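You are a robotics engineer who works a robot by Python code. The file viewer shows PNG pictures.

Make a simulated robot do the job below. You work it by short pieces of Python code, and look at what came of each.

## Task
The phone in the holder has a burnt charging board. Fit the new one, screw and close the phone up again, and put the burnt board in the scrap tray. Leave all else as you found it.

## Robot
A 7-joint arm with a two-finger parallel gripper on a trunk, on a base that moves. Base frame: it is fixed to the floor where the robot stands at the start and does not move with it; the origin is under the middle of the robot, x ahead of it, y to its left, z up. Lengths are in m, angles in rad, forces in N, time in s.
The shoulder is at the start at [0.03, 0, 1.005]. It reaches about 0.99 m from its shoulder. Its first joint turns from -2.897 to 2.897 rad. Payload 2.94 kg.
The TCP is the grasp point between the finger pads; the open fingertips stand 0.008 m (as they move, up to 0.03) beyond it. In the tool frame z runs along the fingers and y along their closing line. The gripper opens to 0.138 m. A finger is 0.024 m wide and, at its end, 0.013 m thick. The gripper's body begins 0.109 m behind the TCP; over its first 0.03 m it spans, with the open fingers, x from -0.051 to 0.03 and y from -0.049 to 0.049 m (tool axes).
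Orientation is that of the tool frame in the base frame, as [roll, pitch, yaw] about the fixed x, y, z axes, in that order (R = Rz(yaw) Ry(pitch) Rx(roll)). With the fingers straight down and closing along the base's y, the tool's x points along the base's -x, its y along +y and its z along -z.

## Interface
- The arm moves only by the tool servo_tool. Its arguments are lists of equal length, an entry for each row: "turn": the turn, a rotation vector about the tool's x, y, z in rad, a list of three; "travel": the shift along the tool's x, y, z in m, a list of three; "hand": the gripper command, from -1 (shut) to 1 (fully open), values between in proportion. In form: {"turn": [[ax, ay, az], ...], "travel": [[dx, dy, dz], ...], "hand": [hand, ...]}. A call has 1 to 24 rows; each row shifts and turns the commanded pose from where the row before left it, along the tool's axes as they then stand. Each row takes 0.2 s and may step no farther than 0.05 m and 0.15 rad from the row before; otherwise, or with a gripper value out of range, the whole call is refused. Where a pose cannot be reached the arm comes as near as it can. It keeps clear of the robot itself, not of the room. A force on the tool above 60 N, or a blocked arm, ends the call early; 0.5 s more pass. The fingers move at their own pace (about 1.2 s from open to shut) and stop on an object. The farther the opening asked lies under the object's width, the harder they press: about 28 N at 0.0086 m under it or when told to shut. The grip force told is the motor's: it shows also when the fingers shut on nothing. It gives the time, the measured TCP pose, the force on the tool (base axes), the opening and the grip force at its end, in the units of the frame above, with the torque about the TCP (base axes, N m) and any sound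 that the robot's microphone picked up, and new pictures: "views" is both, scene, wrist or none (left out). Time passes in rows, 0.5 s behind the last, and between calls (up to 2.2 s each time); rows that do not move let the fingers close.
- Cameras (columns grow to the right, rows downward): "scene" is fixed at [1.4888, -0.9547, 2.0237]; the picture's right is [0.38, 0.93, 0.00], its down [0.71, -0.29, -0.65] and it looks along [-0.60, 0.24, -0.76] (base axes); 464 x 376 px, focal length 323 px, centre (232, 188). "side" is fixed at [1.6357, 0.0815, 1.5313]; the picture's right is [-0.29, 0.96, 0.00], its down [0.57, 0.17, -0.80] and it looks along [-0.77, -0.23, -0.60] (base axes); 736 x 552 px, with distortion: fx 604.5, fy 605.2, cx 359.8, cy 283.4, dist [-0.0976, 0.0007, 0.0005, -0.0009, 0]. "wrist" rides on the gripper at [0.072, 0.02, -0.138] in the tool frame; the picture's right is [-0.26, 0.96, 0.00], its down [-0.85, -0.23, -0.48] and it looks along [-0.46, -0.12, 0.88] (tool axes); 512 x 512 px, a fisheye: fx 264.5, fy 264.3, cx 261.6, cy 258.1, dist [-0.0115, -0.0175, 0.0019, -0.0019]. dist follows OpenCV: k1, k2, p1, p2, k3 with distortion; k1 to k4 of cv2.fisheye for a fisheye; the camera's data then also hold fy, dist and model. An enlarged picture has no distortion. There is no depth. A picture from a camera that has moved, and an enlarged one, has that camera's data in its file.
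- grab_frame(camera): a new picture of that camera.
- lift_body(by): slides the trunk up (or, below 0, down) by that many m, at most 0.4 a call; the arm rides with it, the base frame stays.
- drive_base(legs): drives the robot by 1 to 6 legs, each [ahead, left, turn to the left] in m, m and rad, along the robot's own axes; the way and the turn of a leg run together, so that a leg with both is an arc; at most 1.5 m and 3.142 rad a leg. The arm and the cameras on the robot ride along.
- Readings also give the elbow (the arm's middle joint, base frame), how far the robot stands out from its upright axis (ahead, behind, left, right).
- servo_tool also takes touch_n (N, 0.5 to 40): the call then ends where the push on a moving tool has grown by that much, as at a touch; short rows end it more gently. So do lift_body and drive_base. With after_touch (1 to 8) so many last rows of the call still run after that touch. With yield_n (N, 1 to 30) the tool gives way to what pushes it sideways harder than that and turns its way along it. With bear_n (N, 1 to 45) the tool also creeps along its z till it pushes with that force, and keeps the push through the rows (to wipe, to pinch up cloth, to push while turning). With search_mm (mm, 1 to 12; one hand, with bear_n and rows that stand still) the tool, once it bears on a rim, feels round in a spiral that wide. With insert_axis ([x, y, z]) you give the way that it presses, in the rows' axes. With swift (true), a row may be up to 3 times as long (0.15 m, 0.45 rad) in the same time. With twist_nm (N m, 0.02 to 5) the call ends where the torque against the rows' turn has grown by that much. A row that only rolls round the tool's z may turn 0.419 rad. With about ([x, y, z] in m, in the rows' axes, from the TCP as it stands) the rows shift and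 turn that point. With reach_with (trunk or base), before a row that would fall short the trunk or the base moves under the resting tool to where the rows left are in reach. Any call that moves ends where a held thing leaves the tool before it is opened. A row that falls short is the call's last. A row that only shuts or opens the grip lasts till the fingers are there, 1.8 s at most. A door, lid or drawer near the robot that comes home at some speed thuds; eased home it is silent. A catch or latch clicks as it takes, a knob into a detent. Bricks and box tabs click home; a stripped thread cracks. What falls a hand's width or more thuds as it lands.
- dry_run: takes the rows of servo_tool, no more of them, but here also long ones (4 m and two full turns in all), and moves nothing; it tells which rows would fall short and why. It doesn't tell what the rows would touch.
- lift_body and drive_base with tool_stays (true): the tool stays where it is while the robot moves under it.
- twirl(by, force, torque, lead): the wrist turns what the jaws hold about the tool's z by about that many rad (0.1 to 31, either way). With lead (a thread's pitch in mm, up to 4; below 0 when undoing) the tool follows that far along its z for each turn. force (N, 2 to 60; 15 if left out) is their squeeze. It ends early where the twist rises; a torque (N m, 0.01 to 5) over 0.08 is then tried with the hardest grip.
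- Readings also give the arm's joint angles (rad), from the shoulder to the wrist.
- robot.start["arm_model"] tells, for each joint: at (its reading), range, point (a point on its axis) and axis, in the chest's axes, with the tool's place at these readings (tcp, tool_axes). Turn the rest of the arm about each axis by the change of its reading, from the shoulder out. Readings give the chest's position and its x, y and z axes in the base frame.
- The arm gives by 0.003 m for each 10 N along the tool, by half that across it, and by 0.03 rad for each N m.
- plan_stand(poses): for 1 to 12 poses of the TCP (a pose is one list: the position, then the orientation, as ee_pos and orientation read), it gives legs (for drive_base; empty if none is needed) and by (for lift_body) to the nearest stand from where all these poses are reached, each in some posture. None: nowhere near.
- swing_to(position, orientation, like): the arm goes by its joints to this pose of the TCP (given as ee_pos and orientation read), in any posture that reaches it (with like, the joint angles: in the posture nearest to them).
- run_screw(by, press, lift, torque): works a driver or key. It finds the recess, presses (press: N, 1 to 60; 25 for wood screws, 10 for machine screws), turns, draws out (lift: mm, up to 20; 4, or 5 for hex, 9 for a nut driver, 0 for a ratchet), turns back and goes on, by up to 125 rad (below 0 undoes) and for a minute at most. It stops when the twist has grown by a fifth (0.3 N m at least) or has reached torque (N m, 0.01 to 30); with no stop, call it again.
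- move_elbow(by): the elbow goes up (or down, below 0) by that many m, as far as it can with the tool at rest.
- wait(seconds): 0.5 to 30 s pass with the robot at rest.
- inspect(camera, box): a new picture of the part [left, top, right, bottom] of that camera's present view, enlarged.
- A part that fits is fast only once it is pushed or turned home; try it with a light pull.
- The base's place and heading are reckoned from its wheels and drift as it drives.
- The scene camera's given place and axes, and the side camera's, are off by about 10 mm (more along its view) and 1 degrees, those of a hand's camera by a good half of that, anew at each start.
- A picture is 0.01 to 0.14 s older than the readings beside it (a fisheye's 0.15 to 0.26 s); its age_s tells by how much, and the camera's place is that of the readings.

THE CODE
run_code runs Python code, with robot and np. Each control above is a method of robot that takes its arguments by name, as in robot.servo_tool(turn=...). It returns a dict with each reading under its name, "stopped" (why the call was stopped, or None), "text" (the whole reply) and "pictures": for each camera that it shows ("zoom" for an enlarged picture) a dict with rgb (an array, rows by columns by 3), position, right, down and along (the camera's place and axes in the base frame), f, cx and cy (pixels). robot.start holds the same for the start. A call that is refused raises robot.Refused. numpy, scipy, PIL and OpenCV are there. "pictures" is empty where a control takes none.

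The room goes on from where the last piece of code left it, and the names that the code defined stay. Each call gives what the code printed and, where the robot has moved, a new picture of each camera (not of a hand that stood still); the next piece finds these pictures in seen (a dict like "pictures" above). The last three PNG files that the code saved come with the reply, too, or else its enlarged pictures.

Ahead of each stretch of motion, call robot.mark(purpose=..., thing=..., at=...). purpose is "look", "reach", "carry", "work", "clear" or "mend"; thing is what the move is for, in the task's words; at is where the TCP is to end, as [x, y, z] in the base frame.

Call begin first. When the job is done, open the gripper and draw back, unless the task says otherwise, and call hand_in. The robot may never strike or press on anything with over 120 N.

Request:
begin()

```text
The code runs in /workdir/runs/start0.
clock: 0.0
ee_pos: [0.3422, -0.198, 1.0157]
orientation: [-3.14, -0.001, 3.141]
wrist_force: [-0.5, -0.3, 0.1]
torque: [-0.01, 0.01, -0.03]
width: 0.1379
finger_force: 0.1
joint angles: [0.38, -0.019, -0.182, 1.913, -0.003, 1.248, -0.559]
elbow: [0.0551, -0.0168, 1.3663]
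trunk travel left (down, up): [-0.225, 0.229]
robot x, y, heading: [-0.0001, 0.0002, 0.0]
stands out: [0.394, 0.283, 0.283, 0.291]
chest position: [-0.0004, -0.0007, 1.0038]
chest axes: [[1.0, 0.0, 0.0], [0.0, 1.0, 0.0], [0.0, 0.0, 1.0]]
at 0 s; pictures: scene, wrist, side
```

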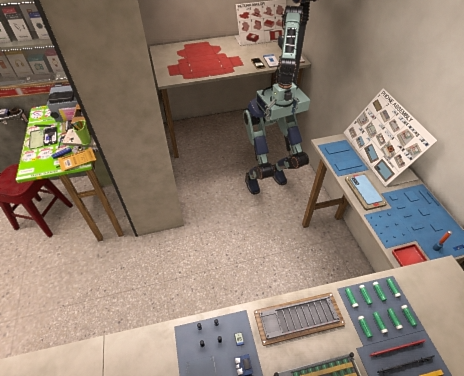

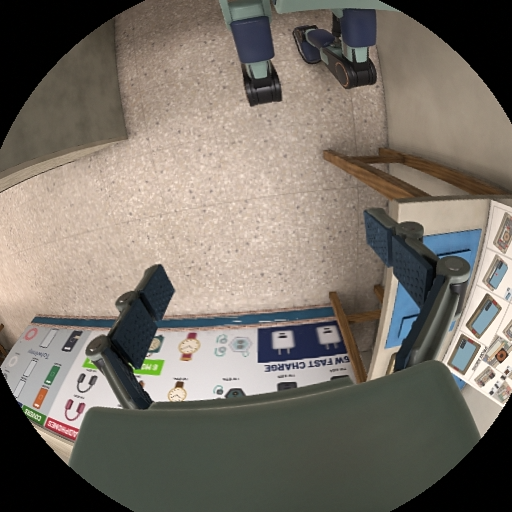

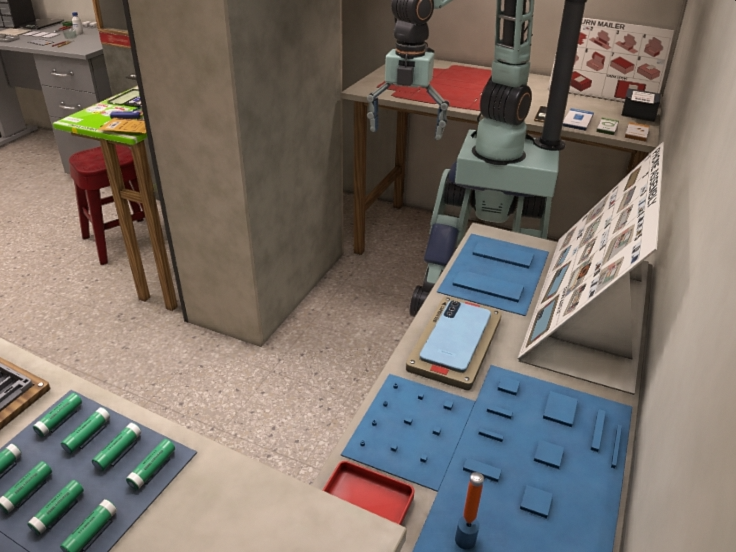

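```python
print(robot.start.keys())
for k,v in robot.start.items():
    if k not in('pictures',): print(k, v)
for c,p in robot.start['pictures'].items():
    print(c,{k:v for k,v in p.items() if k!='rgb'})
from PIL import Image
def zoom(cam,box,name):
    r=robot.inspect(camera=cam,box=box)
    p=r['pictures']['zoom']
    Image.fromarray(p['rgb']).save(name)
    print(name,p['rgb'].shape,{k:v for k,v in p.items() if k!='rgb'})
    return p
z1=zoom('side',[390,280,520,400],'z1.png')
z2=zoom('side',[510,130,680,380],'z2.png')
z3=zoom('scene',[335,80,445,190],'z3.png')
```

```text
dict_keys(['stopped', 'text', 'clock', 'ee_pos', 'orientation', 'wrist_force', 'torque', 'width', 'finger_force', 'joint angles', 'elbow', 'trunk travel left (down, up)', 'robot x, y, heading', 'stands out', 'chest position', 'chest axes', 'pictures', 'arm_model'])
stopped None
text clock: 0.0
ee_pos: [0.3422, -0.198, 1.0157]
orientation: [-3.14, -0.001, 3.141]
wrist_force: [-0.5, -0.3, 0.1]
torque: [-0.01, 0.01, -0.03]
width: 0.1379
finger_force: 0.1
joint angles: [0.38, -0.019, -0.182, 1.913, -0.003, 1.248, -0.559]
elbow: [0.0551, -0.0168, 1.3663]
trunk travel left (down, up): [-0.225, 0.229]
robot x, y, heading: [-0.0001, 0.0002, 0.0]
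stands out: [0.394, 0.283, 0.283, 0.291]
chest position: [-0.0004, -0.0007, 1.0038]
chest axes: [[1.0, 0.0, 0.0], [0.0, 1.0, 0.0], [0.0, 0.0, 1.0]]
clock 0.0
ee_pos [0.3422, -0.198, 1.0157]
orientation [-3.14, -0.001, 3.141]
wrist_force [-0.5, -0.3, 0.1]
torque [-0.01, 0.01, -0.03]
width 0.1379
finger_force 0.1
joint angles [0.38, -0.019, -0.182, 1.913, -0.003, 1.248, -0.559]
elbow [0.0551, -0.0168, 1.3663]
trunk travel left (down, up) [-0.225, 0.229]
robot x, y, heading [-0.0001, 0.0002, 0.0]
stands out [0.394, 0.283, 0.283, 0.291]
chest position [-0.0004, -0.0007, 1.0038]
chest axes [[1.0, 0.0, 0.0], [0.0, 1.0, 0.0], [0.0, 0.0, 1.0]]
arm_model {'at': [0.37978, -0.01885, -0.18082, 1.91218, -0.00367, 1.24791, -0.55938], 'range': [[-2.86234, 2.86234], [-1.46608, 2.05949], [-2.56563, 2.56563], [0.03491, 2.56563], [-2.86234, 2.86234], [-2.00713, 2.00713], [-3.00197, 3.00197]], 'point': [[0.03, 0.0, -0.14], [0.03, 0.0, 0.0], [0.0281, 0.0008, 0.108], [0.0527, -0.0157, 0.3606], [0.1518, -0.0779, 0.3575], [0.3431, -0.1977, 0.2819], [0.3431, -0.1977, 0.2119]], 'axis': [[0.0, 0.0, -1.0], [0.3707, 0.9287, 0.0], [-0.0175, 0.007, 0.9998], [0.5317, 0.8469, 0.0034], [0.8037, -0.5033, -0.3173], [0.5307, 0.8475, -0.0001], [0.0, -0.0001, -1.0]], 'slides': [False, False, False, False, False, False, False], 'tcp': [0.3431, -0.1977, 0.0099], 'tool_axes': [[-1.0, 0.0001, 0.0], [0.0001, 1.0, -0.0001], [0.0, -0.0001, -1.0]]}
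scene {'position': array([ 1.4888, -0.9547,  2.0237]), 'right': array([0.3758, 0.9267, 0.    ]), 'down': array([ 0.7077, -0.287 , -0.6457]), 'along': array([-0.5983,  0.2426, -0.7636]), 'f': 322.8, 'cx': 232.0, 'cy': 188.0, 'age_s': 0.03}
wrist {'position': array([ 0.2717, -0.178 ,  1.1521]), 'right': array([ 2.615e-01,  9.652e-01, -2.000e-04]), 'down': array([ 0.8488, -0.2299,  0.476 ]), 'along': array([ 0.4594, -0.1247, -0.8795]), 'f': 264.5, 'cx': 261.6, 'cy': 258.1, 'fy': 264.3, 'dist': array([-0.0115, -0.0175,  0.0019, -0.0019]), 'model': 'fisheye', 'age_s': 0.218}
side {'position': array([1.6357, 0.0815, 1.5313]), 'right': array([-0.2907,  0.9568,  0.    ]), 'down': array([ 0.5737,  0.1743, -0.8003]), 'along': array([-0.7657, -0.2326, -0.5996]), 'f': 604.5, 'cx': 359.8, 'cy': 283.4, 'fy': 605.2, 'dist': array([-0.0976,  0.0007,  0.0005, -0.0009,  0.    ]), 'model': 'radial', 'age_s': 0.041}
z1.png (550, 736, 3) {'position': array([1.6357, 0.0815, 1.5313]), 'right': array([-0.2907,  0.9568,  0.    ]), 'down': array([ 0.5737,  0.1743, -0.8003]), 'along': array([-0.7657, -0.2326, -0.5996]), 'f': 2746.1, 'cx': -68.7, 'cy': 15.6, 'age_s': 0.041}
z2.png (550, 736, 3) {'position': array([1.6357, 0.0815, 1.5313]), 'right': array([-0.2907,  0.9568,  0.    ]), 'down': array([ 0.5737,  0.1743, -0.8003]), 'along': array([-0.7657, -0.2326, -0.5996]), 'f': 1284.8, 'cx': -129.4, 'cy': 338.5, 'age_s': 0.041}
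z3.png (376, 464, 3) {'position': array([ 1.4888, -0.9547,  2.0237]), 'right': array([0.3758, 0.9267, 0.    ]), 'down': array([ 0.7077, -0.287 , -0.6457]), 'along': array([-0.5983,  0.2426, -0.7636]), 'f': 1103.2, 'cx': -308.1, 'cy': 369.2, 'age_s': 0.03}
at 0 s; pictures: z1.png, z2.png, z3.png
```

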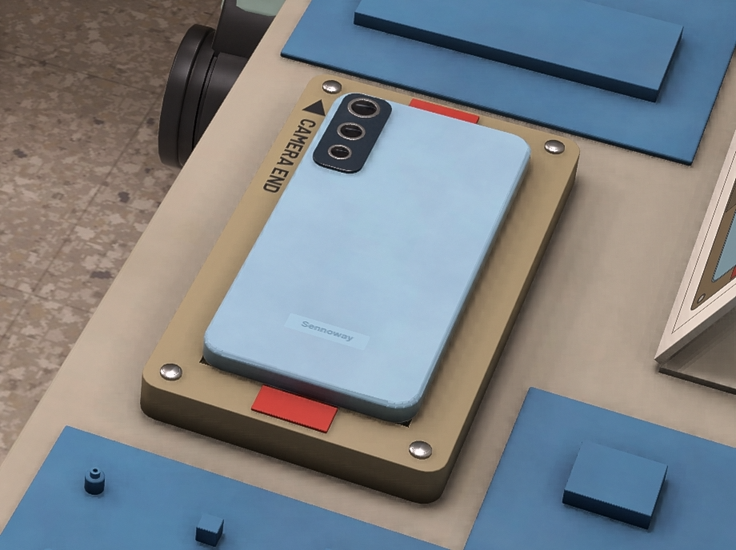

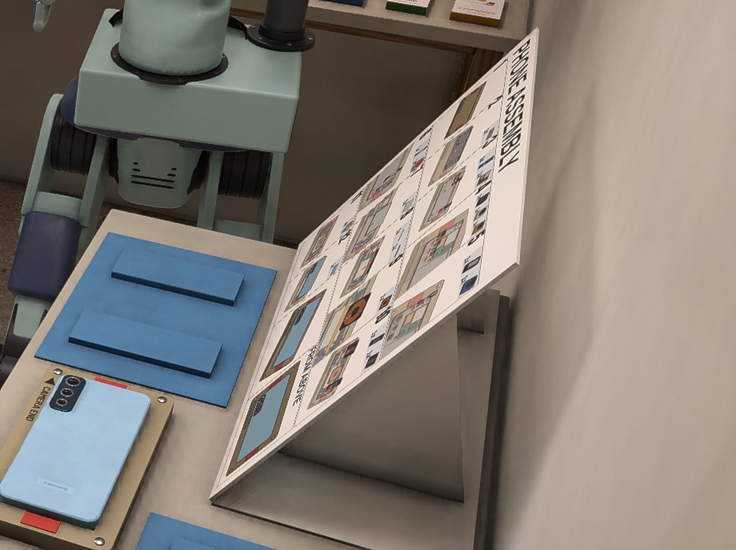

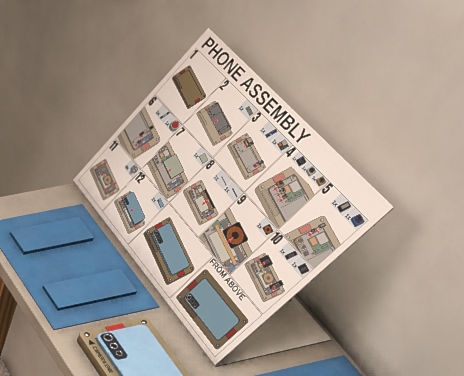

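```python
z1=zoom('side',[320,350,500,530],'z1.png')
z2=zoom('side',[440,350,650,552],'z2.png')
z3=zoom('scene',[350,170,464,285],'z3.png')
```

```text
z1.png (550, 736, 3) {'position': array([1.6357, 0.0815, 1.5313]), 'right': array([-0.2907,  0.9568,  0.    ]), 'down': array([ 0.5737,  0.1743, -0.8003]), 'along': array([-0.7657, -0.2326, -0.5996]), 'f': 1796.2, 'cx': 214.6, 'cy': -198.1, 'age_s': 0.041}
z2.png (550, 736, 3) {'position': array([1.6357, 0.0815, 1.5313]), 'right': array([-0.2907,  0.9568,  0.    ]), 'down': array([ 0.5737,  0.1743, -0.8003]), 'along': array([-0.7657, -0.2326, -0.5996]), 'f': 1552.2, 'cx': -126.3, 'cy': -171.5, 'age_s': 0.041}
z3.png (376, 464, 3) {'position': array([ 1.4888, -0.9547,  2.0237]), 'right': array([0.3758, 0.9267, 0.    ]), 'down': array([ 0.7077, -0.287 , -0.6457]), 'along': array([-0.5983,  0.2426, -0.7636]), 'f': 1055.3, 'cx': -294.5, 'cy': 58.9, 'age_s': 0.03}
at 0 s; pictures: z1.png, z2.png, z3.png
```

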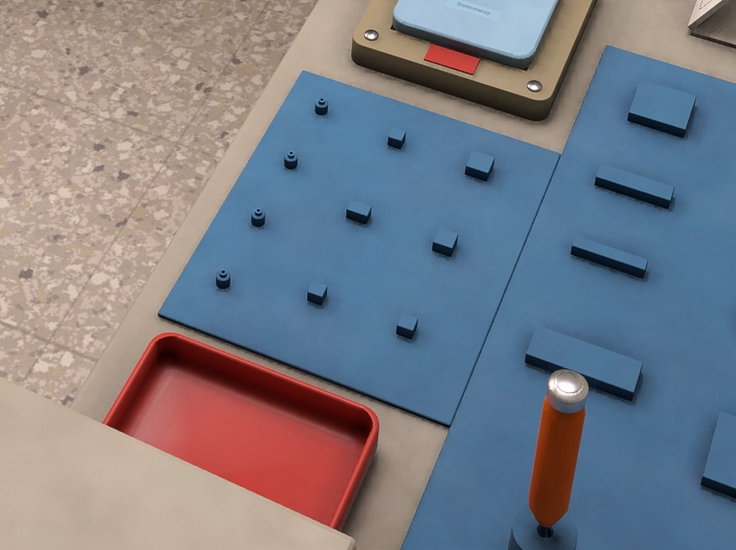

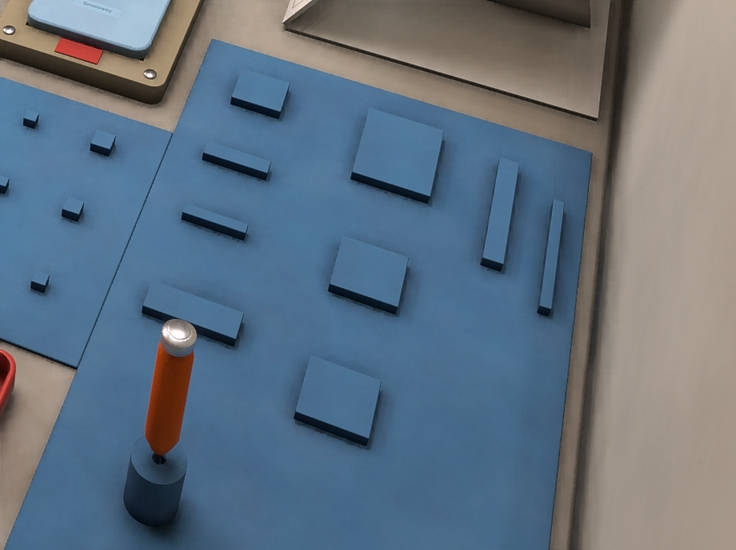

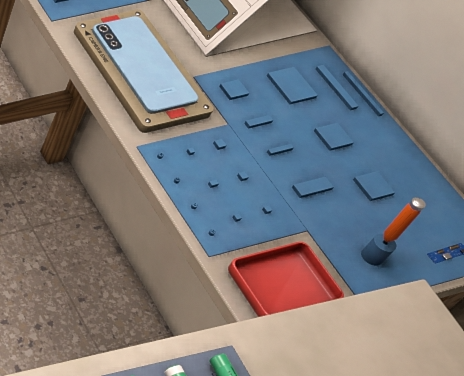

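```python
import cv2
def zoomq(cam,box):
    r=robot.inspect(camera=cam,box=box)
    return r['pictures']['zoom']
def proj(p,X):
    X=np.atleast_2d(np.array(X,float))-p['position']
    x=X@p['right'];y=X@p['down'];z=X@p['along']
    a=x/z;b=y/z
    m=p.get('model')
    if m=='radial':
        k1,k2,p1,p2,k3=p['dist'];r2=a*a+b*b
        s=1+k1*r2+k2*r2**2+k3*r2**3
        a,b=a*s+2*p1*a*b+p2*(r2+2*a*a), b*s+p1*(r2+2*b*b)+2*p2*a*b
    elif m=='fisheye':
        r=np.hypot(x,y);th=np.arctan2(r,z);k=p['dist']
        td=th*(1+k[0]*th**2+k[1]*th**4+k[2]*th**6+k[3]*th**8)
        a=x/np.maximum(r,1e-12)*td;b=y/np.maximum(r,1e-12)*td
    return np.c_[p['cx']+p['f']*a,p['cy']+p.get('fy',p['f'])*b]
def ray(p,uv):
    u,v=uv
    a=(u-p['cx'])/p['f'];b=(v-p['cy'])/p.get('fy',p['f'])
    m=p.get('model')
    if m=='radial':
        a,b=cv2.undistortPoints(np.array([[[a,b]]]),np.eye(3),np.array(p['dist']))[0,0]
        d=a*p['right']+b*p['down']+p['along']
    elif m=='fisheye':
        td=np.hypot(a,b);k=p['dist'];th=td
        for i in range(30):
            th=td/(1+k[0]*th**2+k[1]*th**4+k[2]*th**6+k[3]*th**8)
        d=(a*p['right']+b*p['down'])/max(td,1e-12)*np.sin(th)+p['along']*np.cos(th)
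    else:
        d=a*p['right']+b*p['down']+p['along']
    return d/np.linalg.norm(d)
def onz(p,uv,z):
    d=ray(p,uv);return p['position']+d*(z-p['position'][2])/d[2]
def tri(*obs):
    A=np.zeros((3,3));b=np.zeros(3)
    for p,uv in obs:
        d=ray(p,uv);M=np.eye(3)-np.outer(d,d);A+=M;b+=M@p['position']
    X=np.linalg.solve(A,b)
    res=[np.linalg.norm((np.eye(3)-np.outer(ray(p,uv),ray(p,uv)))@(X-p['position'])) for p,uv in obs]
    return X,np.round(res,4)
np.set_printoptions(precision=4,suppress=True)
for i,b in enumerate([[345,85,410,140],[370,105,435,160],[360,130,425,190]]):
    p=zoomq('scene',b); im=cv2.resize(p['rgb'],None,fx=2,fy=2,interpolation=cv2.INTER_CUBIC); Image.fromarray(im).save(f'z{i}.png'); print(p['f'])
```

```text
2206.5
2206.5
2022.6
at 0 s; pictures: z0.png, z1.png, z2.png
```

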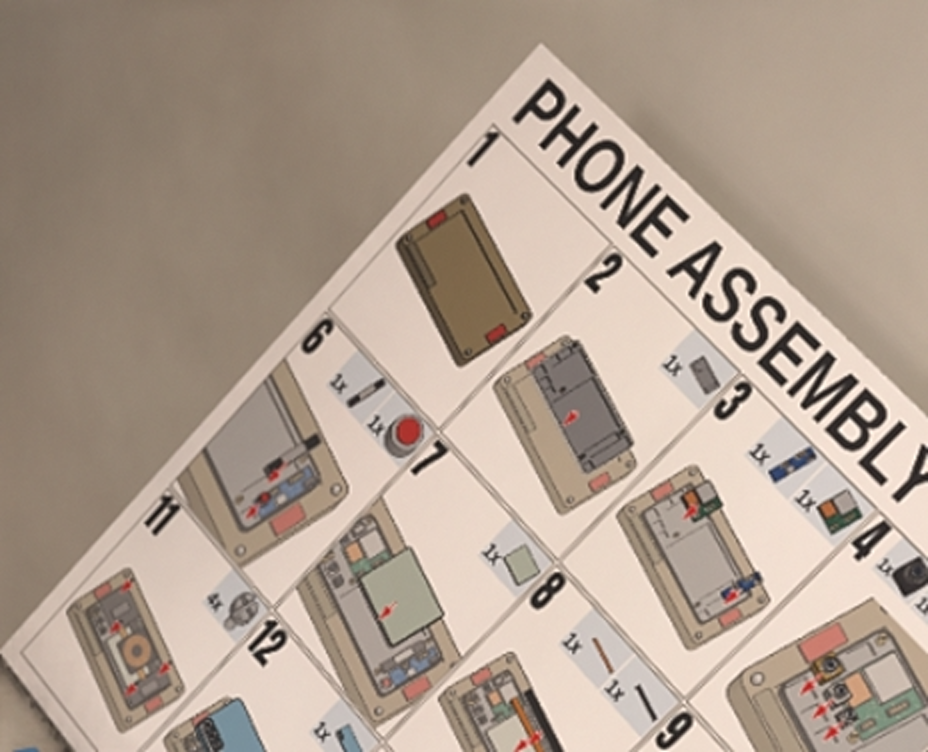

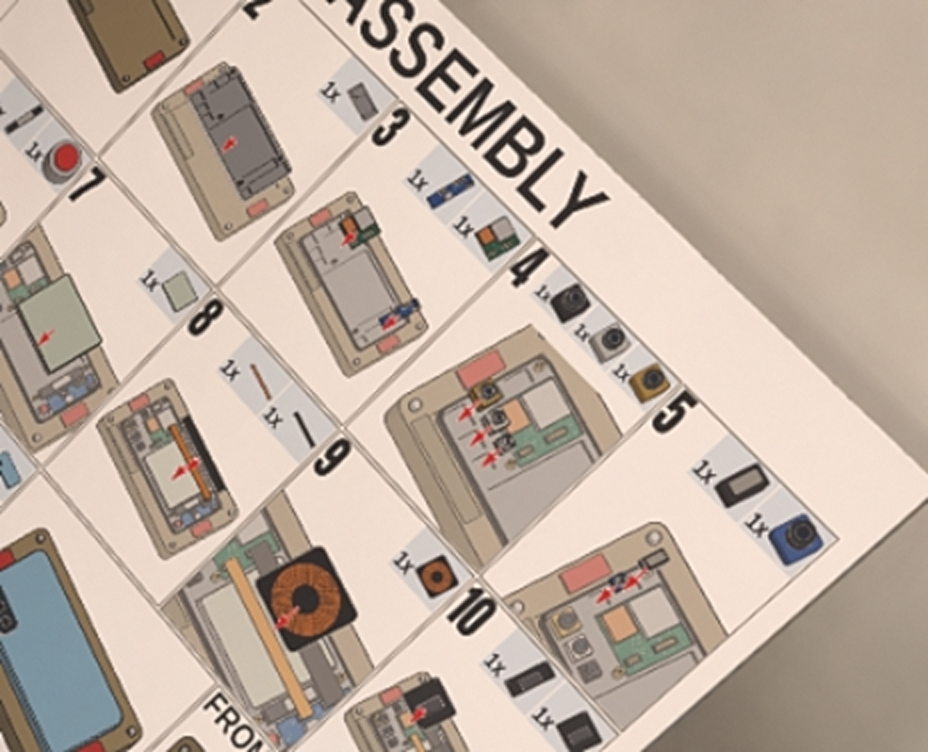

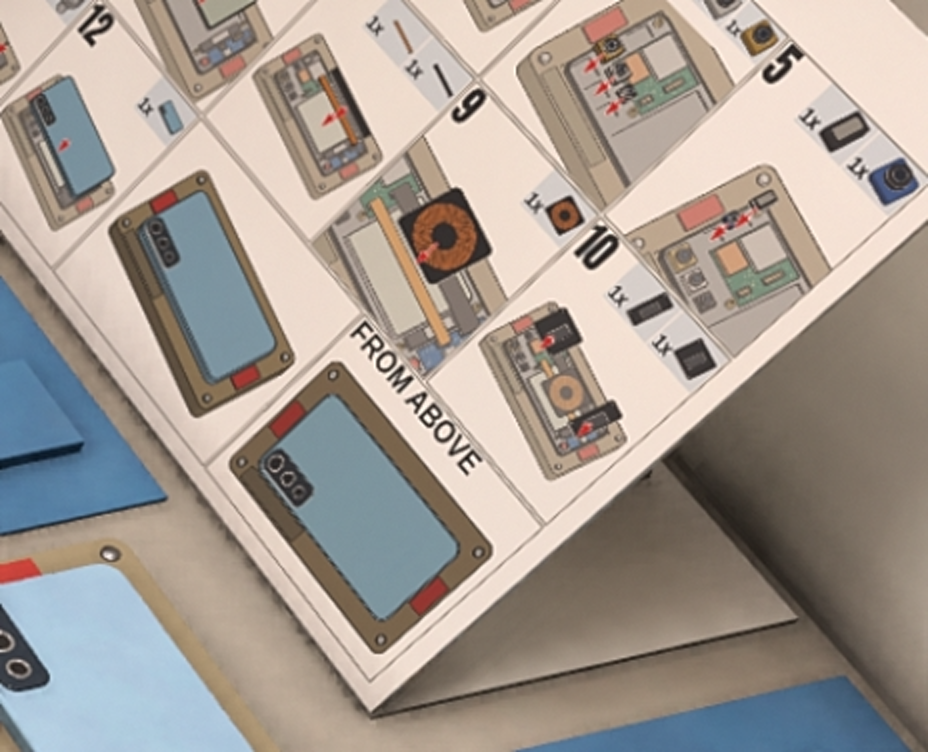

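```python
def show(p,name,s=2,grid=None):
    im=cv2.resize(p['rgb'],None,fx=s,fy=s,interpolation=cv2.INTER_CUBIC) if s!=1 else p['rgb']
    Image.fromarray(im).save(name)
A=zoomq('scene',[335,160,400,220]);show(A,'z0.png')
B=zoomq('side',[390,285,520,395]);show(B,'z1.png',1)
C=zoomq('scene',[410,215,464,275]);show(C,'z2.png')
for p in (A,B,C): print({k:v for k,v in p.items() if k in('f','cx','cy')})
```

```text
{'f': 2022.6, 'cx': -617.1, 'cy': 175.5}
{'f': 2995.5, 'cx': -108.2, 'cy': -8.0}
{'f': 2022.6, 'cx': -989.9, 'cy': -169.2}
at 0 s; pictures: z0.png, z1.png, z2.png
```

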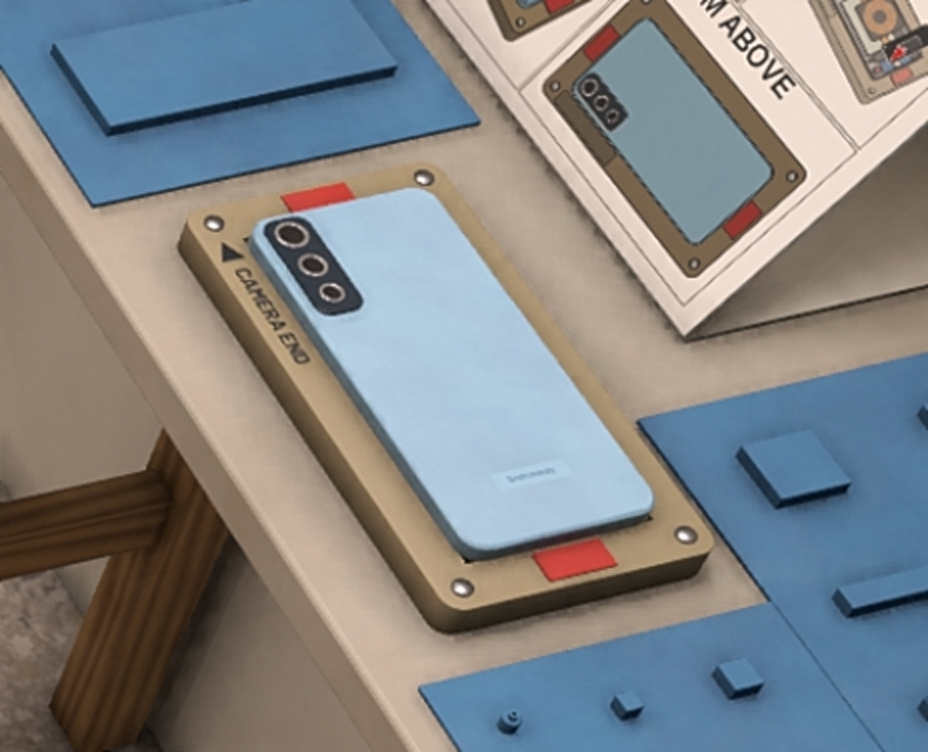

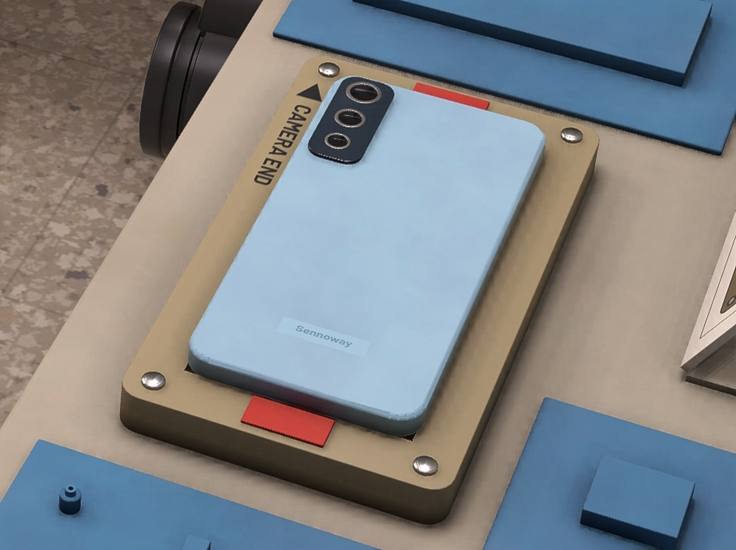

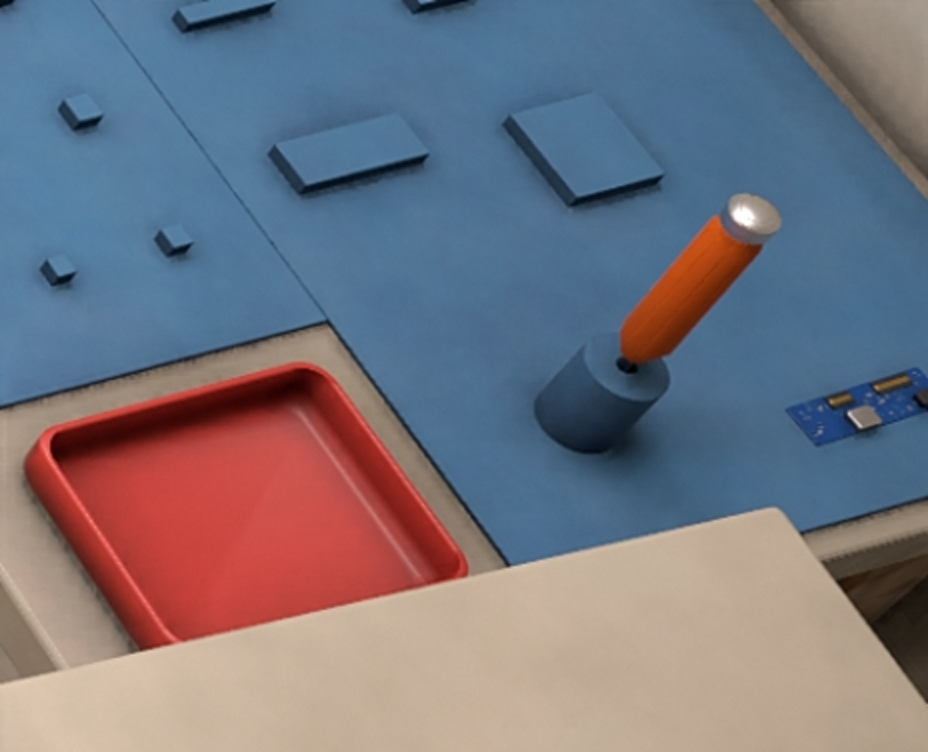

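```python
def h(uv,s=2): return ((uv[0]+.5)/s-.5,(uv[1]+.5)/s-.5)
for n,a,b in [('bolt1',(213,223),(328,69)),('bolt2',(423,177),(571,135)),('bolt3',(462,588),(153,381)),('bolt4',(686,535),(425,466)),
  ('post',(511,715),(70,489)),('matcorner',(420,688),(39,439)),('bigmatcorner',(639,419),(546,397)),('matL',(93,205),(274,35)),('matL2',(479,123),(721,153)),('lens1',(292,234),(363,92))]:
    print(n,*tri((A,h(a)),(B,b)))
print('driver cap',*tri((C,h((752,214))),(z2,(178,334))))
print('driver hole',*tri((C,h((627,366))),(z2,(159,459))))
print('tray c',*tri((C,h((310,366))),(z1,(377,410))))
print('tray c',*tri((C,h((42,440))),(z1,(163,335))))
print('board',onz(C,h((865,405)),0.76))
S=robot.start['pictures']
print(tri((S['scene'],(455,256)),(S['side'],(405,527))))
print(tri((C,h((778,508))),(z1,(353,540))))
```

```text
bolt1 [ 0.7098 -0.0178  0.8184] [0.0094 0.0094]
bolt2 [0.7191 0.0771 0.8158] [0.0097 0.0097]
bolt3 [ 0.9007 -0.0432  0.823 ] [0.0103 0.0103]
bolt4 [0.9106 0.0512 0.8205] [0.0106 0.0106]
post [ 0.9525 -0.0588  0.8182] [0.0106 0.0106]
matcorner [ 0.9264 -0.0761  0.8106] [0.0103 0.0103]
bigmatcorner [0.8494 0.0855 0.804 ] [0.0104 0.0104]
matL [ 0.673  -0.0447  0.8022] [0.0098 0.0098]
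matL2 [0.6906 0.1333 0.7975] [0.0095 0.0095]
lens1 [ 0.7336 -0.001   0.8293] [0.0095 0.0095]
driver cap [1.1826 0.0937 0.9363] [0.0114 0.0114]
driver hole [1.1876 0.0962 0.8469] [0.0128 0.0128]
tray c [1.1414 0.0144 0.8298] [0.011 0.011]
tray c [ 1.132  -0.09    0.8325] [0.0119 0.0119]
board [1.1964 0.2507 0.76  ]
(array([1.2705, 0.0281, 0.9396]), array([0.011, 0.011]))
(array([1.2637, 0.0282, 0.9289]), array([0.0123, 0.0123]))
at 0 s; pictures: none, as the robot has not moved
```

```python
import time
for n,uv in [('pillar a',(136,236)),('pillar b',(184,226)),('leg near',(306,226)),('leg far',(338,219)),('wheel1',(254,193)),('wheel2',(282,184))]:
    print(n,onz(S['scene'],uv,0))
for n,uv in [('pillar a',(184,320)),('pillar b',(262,345)),('pillar c',(342,255))]:
    print(n,onz(S['side'],uv,0))
for n,uv in [('counter a',(0,360)),('counter b',(453,256)),('counter c',(230,308))]:
    print(n,onz(S['scene'],uv,0.93))
for n,uv in [('bench a',(311,139)),('bench b',(343,133)),('bench c',(392,268))]:
    print(n,onz(S['scene'],uv,0.80))
for n,uv in [('bench a',(470,223)),('bench b',(556,241)),('bench c',(312,484))]:
    print(n,onz(S['side'],uv,0.80))
W=S['wrist']
for n,uv in [('counter floor',(35,318)),('counter floor',(330,305)),('pillar',(126,139)),('leg',(326,155)),('leg2',(333,295))]:
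    print(n,onz(W,uv,0))
print('poster',tri((S['scene'],(383,88)),(S['side'],(663,143))),tri((S['scene'],(437,139)),(S['side'],(657,248))),tri((S['scene'],(386,185)),(S['side'],(518,359))))
p=zoomq('scene',[150,80,464,340]);show(p,'z0.png')
p=zoomq('wrist',[380,180,512,420]);show(p,'z1.png')
```

```text
pillar a [ 0.0649 -1.1329  0.    ]
pillar b [ 0.1128 -0.7835  0.    ]
leg near [0.4552 0.0606 0.    ]
leg far [0.4913 0.3183 0.    ]
wheel1 [ 0.0194 -0.1665  0.    ]
wheel2 [0.0188 0.089  0.    ]
pillar a [ 0.1111 -1.1052  0.    ]
pillar b [ 0.1524 -0.7503  0.    ]
pillar c [-0.5006 -0.6513  0.    ]
counter a [ 1.0037 -1.5238  0.93  ]
counter b [1.2555 0.0381 0.93  ]
counter c [ 1.121  -0.8129  0.93  ]
bench a [ 0.3604 -0.0116  0.8   ]
bench b [0.3848 0.1877 0.8   ]
bench c [ 1.1753 -0.119   0.8   ]
bench a [ 0.4015 -0.0238  0.8   ]
bench b [0.4207 0.1749 0.8   ]
bench c [ 1.172  -0.1297  0.8   ]
counter floor [ 0.9301 -2.3861  0.    ]
counter floor [ 1.2686 -0.0449  0.    ]
pillar [ 0.1058 -0.7821  0.    ]
leg [0.4533 0.0633 0.    ]
leg2 [ 1.202  -0.0198  0.    ]
poster (array([0.398 , 0.3447, 1.059 ]), array([0.0063, 0.0063])) (array([0.8255, 0.2896, 1.0678]), array([0.0079, 0.0079])) (array([0.822 , 0.1312, 0.81  ]), array([0.015, 0.015]))
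at 0 s; pictures: z0.png, z1.png
```

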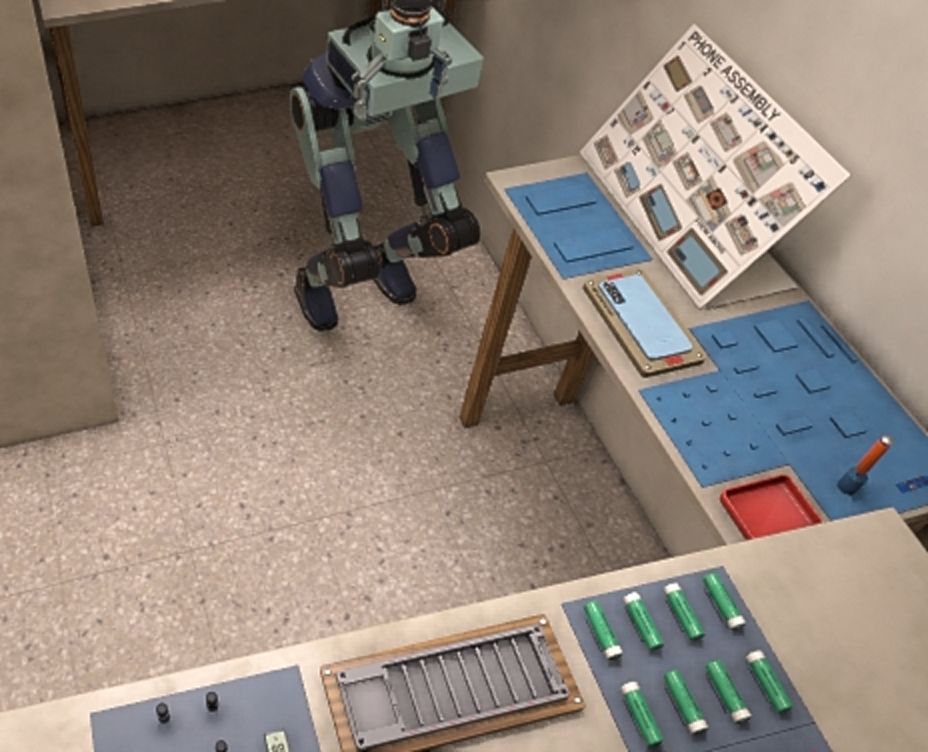

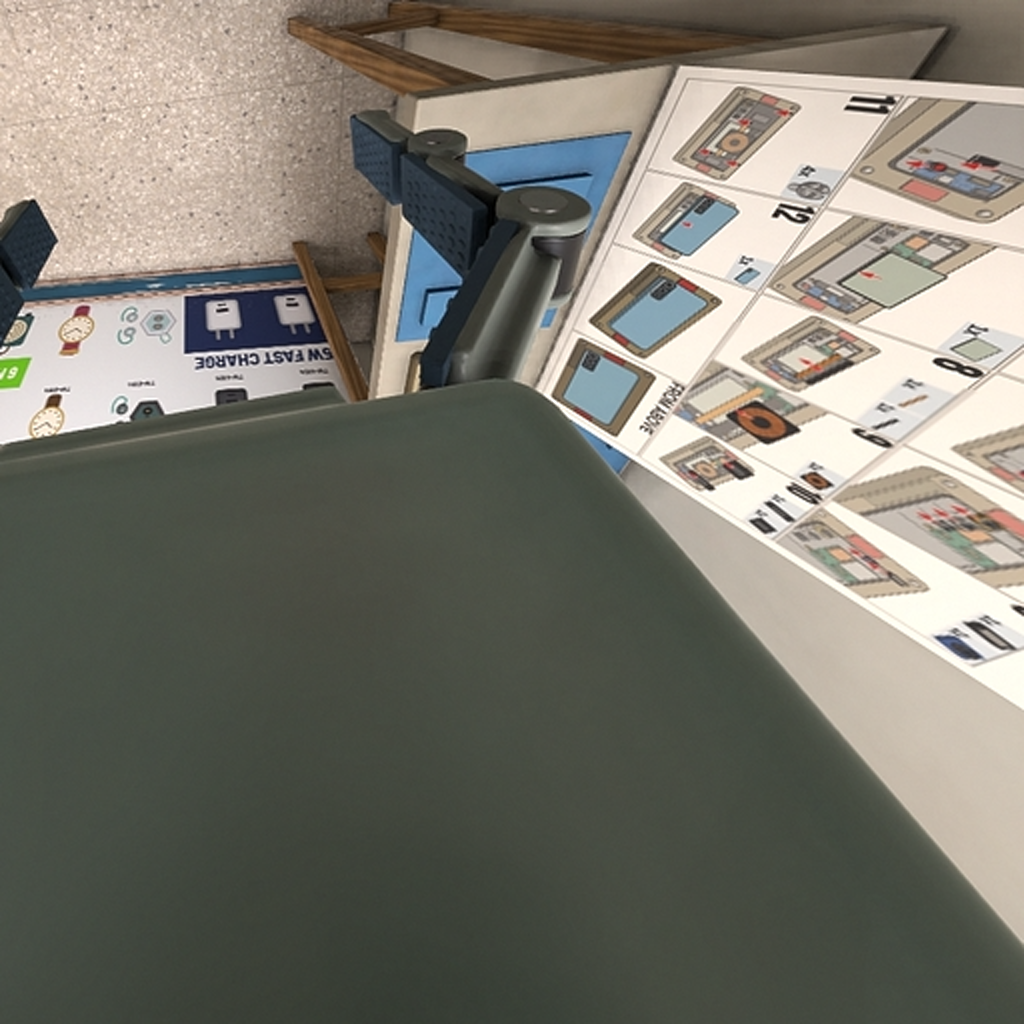

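```python
p=zoomq('wrist',[470,200,512,275]);Image.fromarray(np.rot90(cv2.resize(p['rgb'],None,fx=2,fy=2,interpolation=cv2.INTER_CUBIC))).save('z0.png')
p=zoomq('scene',[355,105,385,135]);show(p,'z1.png')
p=zoomq('side',[545,215,600,290]);show(p,'z2.png')
```

```text
at 0 s; pictures: z0.png, z1.png, z2.png
```

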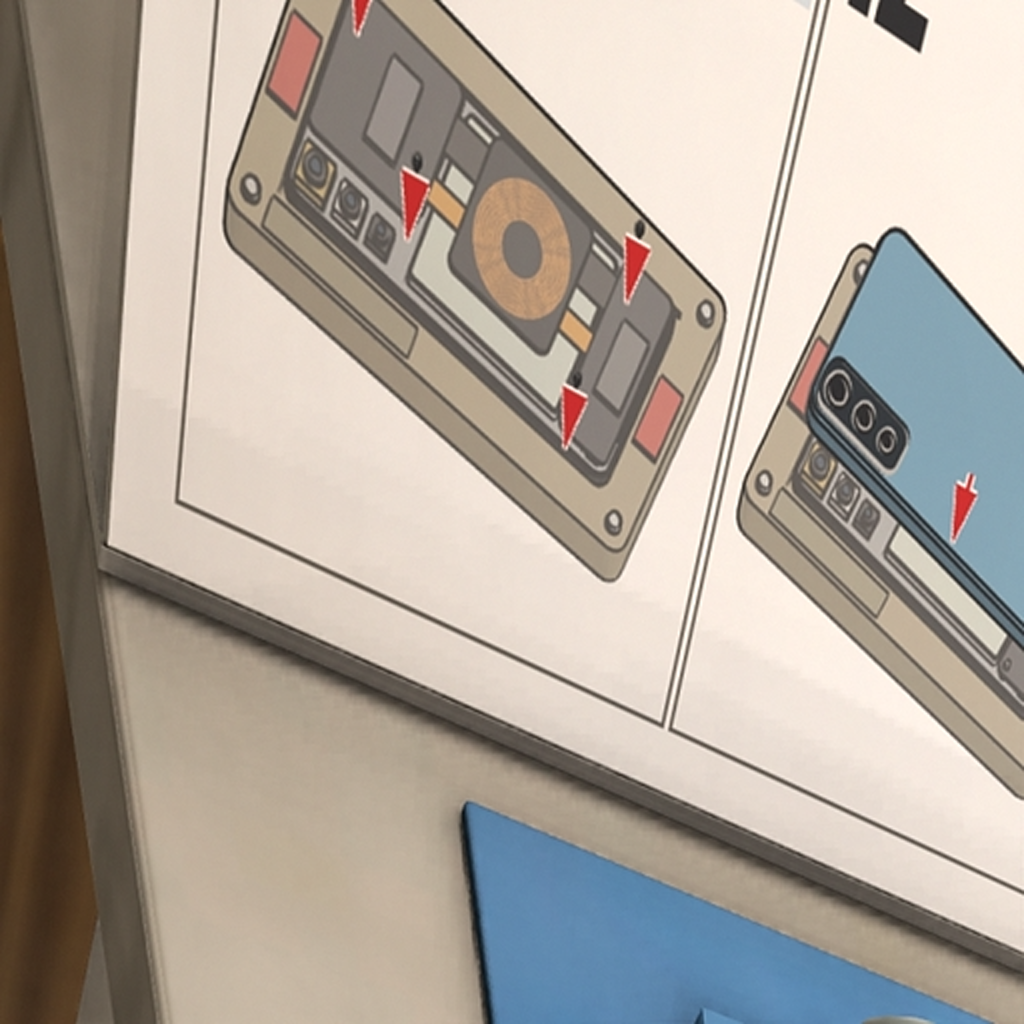

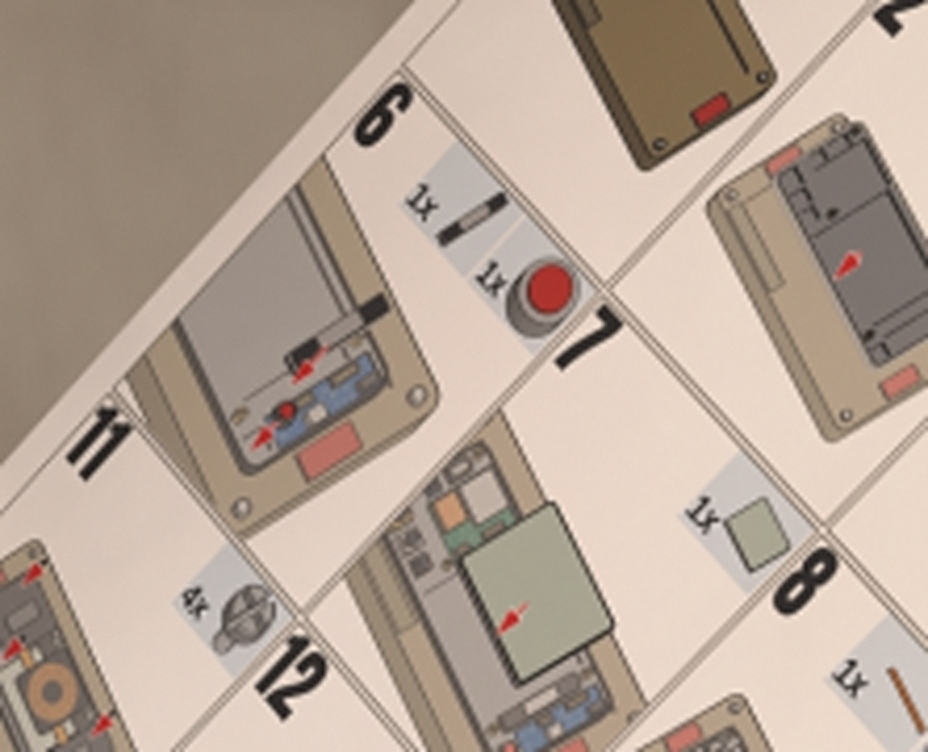

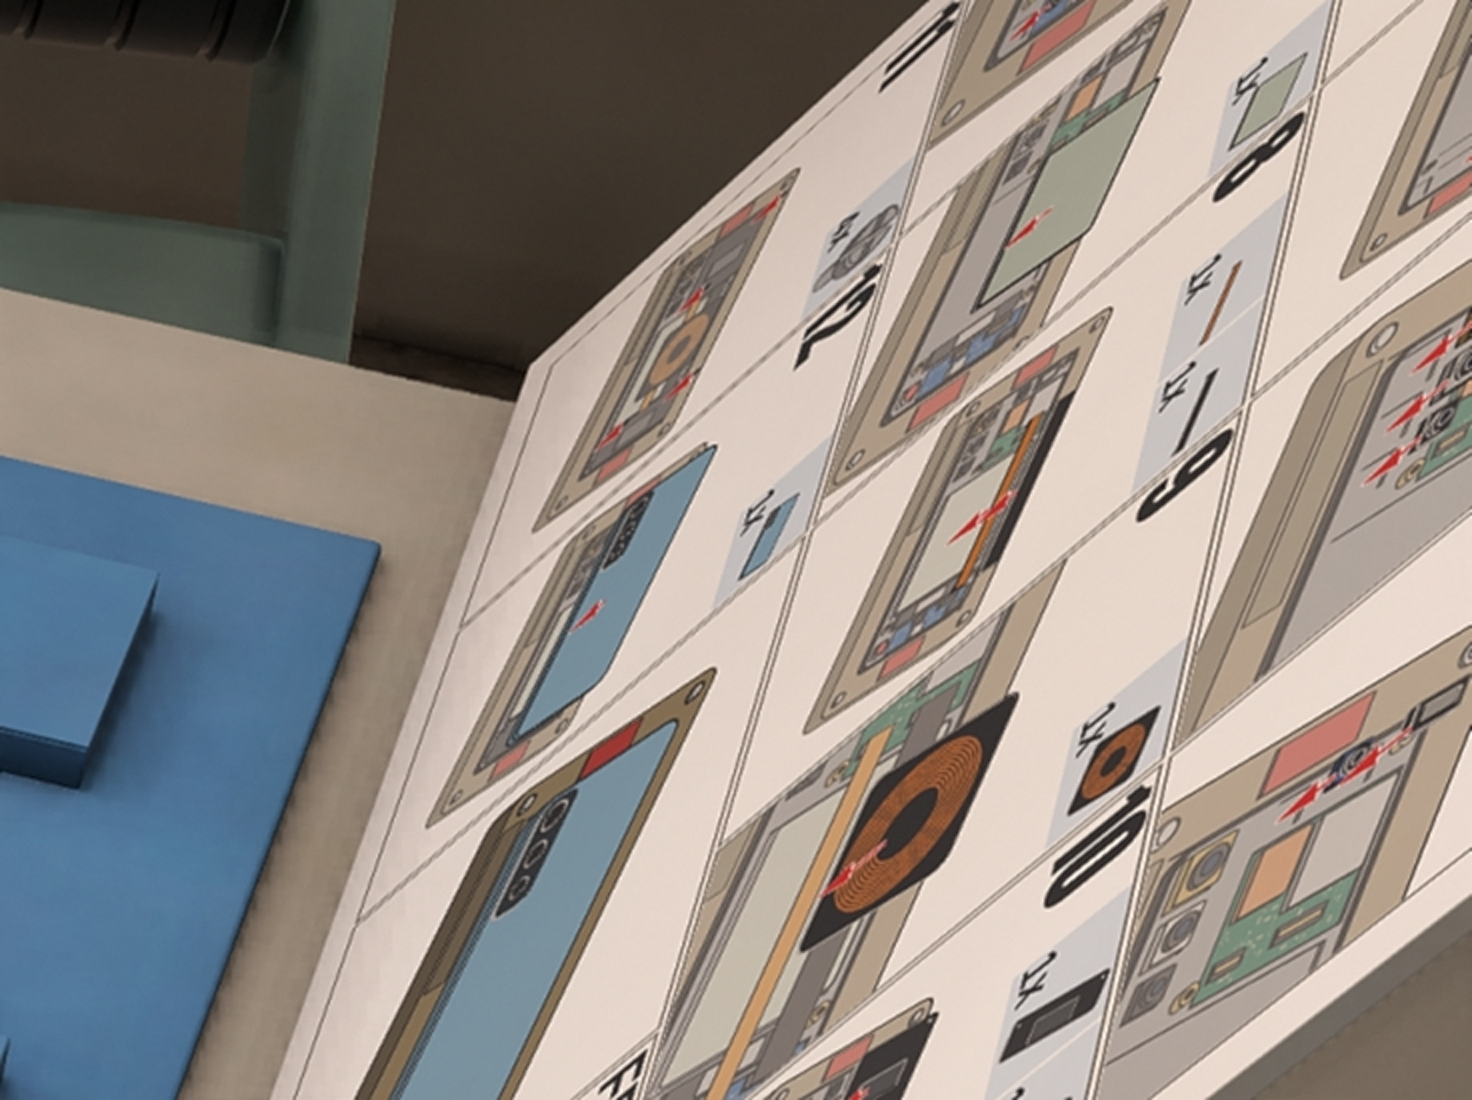

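```python
print('knee R',tri((S['scene'],(267,171)),(W,(262,88))))
print('knee L',tri((S['scene'],(298,160)),(W,(357,68))))
print('trunk corners',tri((S['scene'],(309,101)),(S['side'],(558,172))),tri((S['scene'],(270,109)),(S['side'],(457,158))))
print('board',onz(C,h((865,405)),0.805))
for n,uv in [('cable ped1',(598,430)),('cable ped2',(617,445)),('coil',(560,405)),('sq2',(548,452)),('sq3',(537,498)),('spk',(481,468)),('backA',(487,285)),('backB',(503,253)),('tray',(368,495))]:
    print(n,onz(S['side'],uv,0.81))
th=-0.135
poses=[[1.21,0.21,0.81,np.pi,0,th+np.pi],[1.185,0.095,1.0,np.pi,0,th-np.pi/2],[0.94,0.27,0.82,np.pi,0,th+np.pi],[0.6,0.05,0.82,np.pi,0,th-np.pi/2],[0.81,0.01,0.83,np.pi,0,th+np.pi],[0.81,0.01,1.0,np.pi,0,th+np.pi],[0.96,-0.06,0.82,np.pi,0,th-np.pi/2]]
r=robot.plan_stand(poses=poses);print(r['text'])
```

```text
knee R (array([ 0.1568, -0.1489,  0.3876]), array([0.0031, 0.0031]))
knee L (array([0.1377, 0.1246, 0.3824]), array([0.0176, 0.0176]))
trunk corners (array([0.032 , 0.1715, 0.7911]), array([0.004, 0.004])) (array([ 0.0295, -0.1099,  0.7966]), array([0.0103, 0.0103]))
board [1.2069 0.2078 0.805 ]
cable ped1 [0.9659 0.2591 0.81  ]
cable ped2 [0.9879 0.2872 0.81  ]
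coil [0.9299 0.1997 0.81  ]
sq2 [1.029  0.1865 0.81  ]
sq3 [1.1127 0.1767 0.81  ]
spk [1.0843 0.095  0.81  ]
backA [0.6459 0.0458 0.81  ]
backB [0.521  0.0644 0.81  ]
tray [ 1.1726 -0.0474  0.81  ]
legs: [[0.825, -0.3, 0.0]]
by: 0.0
at 0 s; pictures: scene, wrist, side
```

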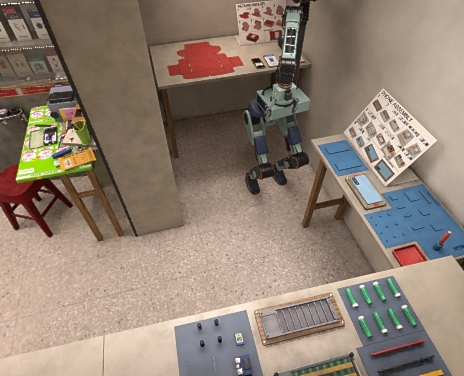

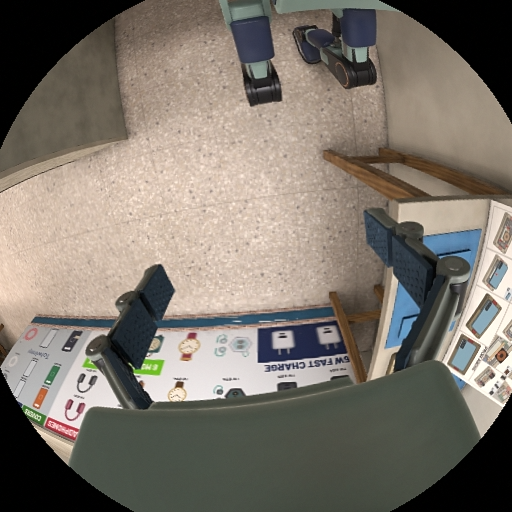

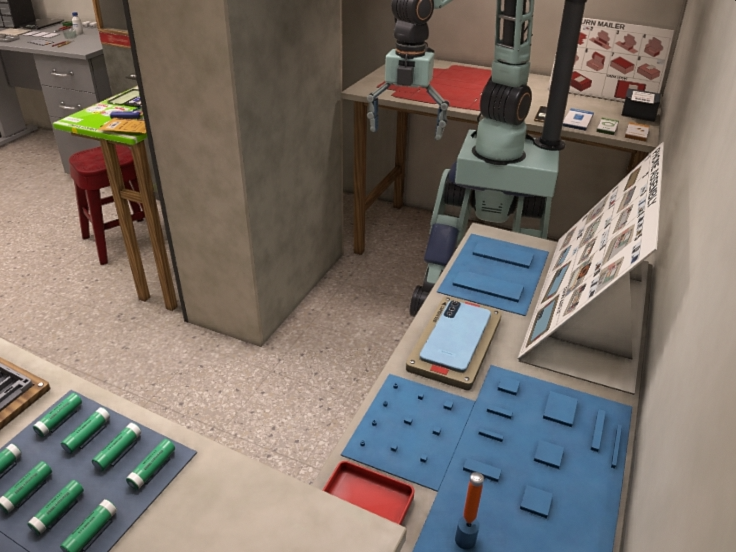

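```python
t=1.436
d=np.array([0.855-0.55,-0.385+0.42])
c,s=np.cos(-t/2),np.sin(-t/2)
al=np.array([c*d[0]-s*d[1],s*d[0]+c*d[1]])*(t/2)/np.sin(t/2)
robot.mark(purpose='reach',thing='the phone in the holder',at=[1.10,-0.07,1.016])
r=robot.drive_base(legs=[[0.10,-0.36,0],[0.45,-0.06,0],[float(al[0]),float(al[1]),t]])
print(r['text'])
```

```text
clock: 9.4
ee_pos: [1.1169, -0.094, 1.015]
orientation: [-3.138, -0.003, -1.765]
wrist_force: [-0.3, 0.0, 0.7]
torque: [-0.01, -0.02, 0.0]
width: 0.1379
finger_force: 0.0
joint angles: [0.379, -0.019, -0.18, 1.911, -0.005, 1.248, -0.559]
elbow: [0.8816, -0.344, 1.3656]
trunk travel left (down, up): [-0.225, 0.229]
robot x, y, heading: [0.8568, -0.3933, 1.374]
stands out: [0.394, 0.283, 0.283, 0.291]
chest position: [0.8572, -0.3921, 1.0046]
chest axes: [[0.1928, 0.9812, -0.0001], [-0.9812, 0.1928, -0.0001], [0.0, 0.0001, 1.0]]
cut short: leg 3
at 9 s; pictures: scene, wrist, side
```

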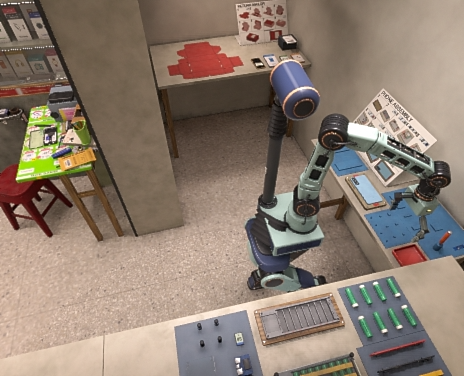

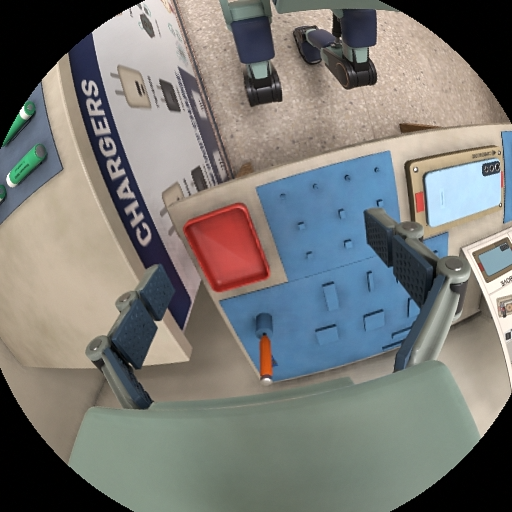

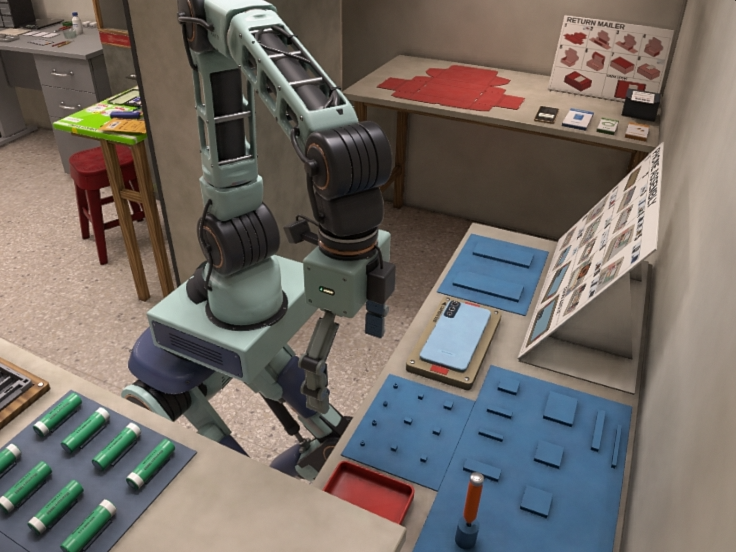

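```python
print(r['stopped'], list(r.keys()))
from scipy.spatial.transform import Rotation as Rot
LAST=r
SHOTS={}
def info(p): return {k:v for k,v in p.items() if k!='rgb'}
p=zoomq('wrist',[405,135,510,240]);show(p,'z0.png');print(info(p));SHOTS['a_phone']=p
p=zoomq('wrist',[275,150,395,270]);show(p,'z1.png');print(info(p));SHOTS['a_posts']=p
p=zoomq('wrist',[225,300,310,385]);show(p,'z2.png');print(info(p));SHOTS['a_driver']=p
print(info(seen['wrist']))
SHOTS['a_full']=seen['wrist']
```

```text
None ['stopped', 'text', 'clock', 'ee_pos', 'orientation', 'wrist_force', 'torque', 'width', 'finger_force', 'joint angles', 'elbow', 'trunk travel left (down, up)', 'robot x, y, heading', 'stands out', 'chest position', 'chest axes', 'cut short', 'pictures']
{'position': array([ 1.0838, -0.1606,  1.1525]), 'right': array([-0.8966,  0.4429, -0.001 ]), 'down': array([0.389 , 0.7886, 0.4762]), 'along': array([ 0.2116,  0.4266, -0.8794]), 'f': 459.5, 'cx': -279.1, 'cy': 469.6, 'age_s': 0.235}
{'position': array([ 1.0838, -0.1606,  1.1525]), 'right': array([-0.8966,  0.4429, -0.001 ]), 'down': array([0.389 , 0.7886, 0.4762]), 'along': array([ 0.2116,  0.4266, -0.8794]), 'f': 938.2, 'cx': -47.7, 'cy': 459.4, 'age_s': 0.235}
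{'position': array([ 1.0838, -0.1606,  1.1525]), 'right': array([-0.8966,  0.4429, -0.001 ]), 'down': array([0.389 , 0.7886, 0.4762]), 'along': array([ 0.2116,  0.4266, -0.8794]), 'f': 1382.9, 'cx': 221.2, 'cy': -221.2, 'age_s': 0.235}
{'position': array([ 1.0838, -0.1606,  1.1525]), 'right': array([-0.8966,  0.4429, -0.001 ]), 'down': array([0.389 , 0.7886, 0.4762]), 'along': array([ 0.2116,  0.4266, -0.8794]), 'f': 264.5, 'cx': 261.6, 'cy': 258.1, 'fy': 264.3, 'dist': array([-0.0115, -0.0175,  0.0019, -0.0019]), 'model': 'fisheye', 'age_s': 0.235}
at 9 s; pictures: z0.png, z1.png, z2.png
```

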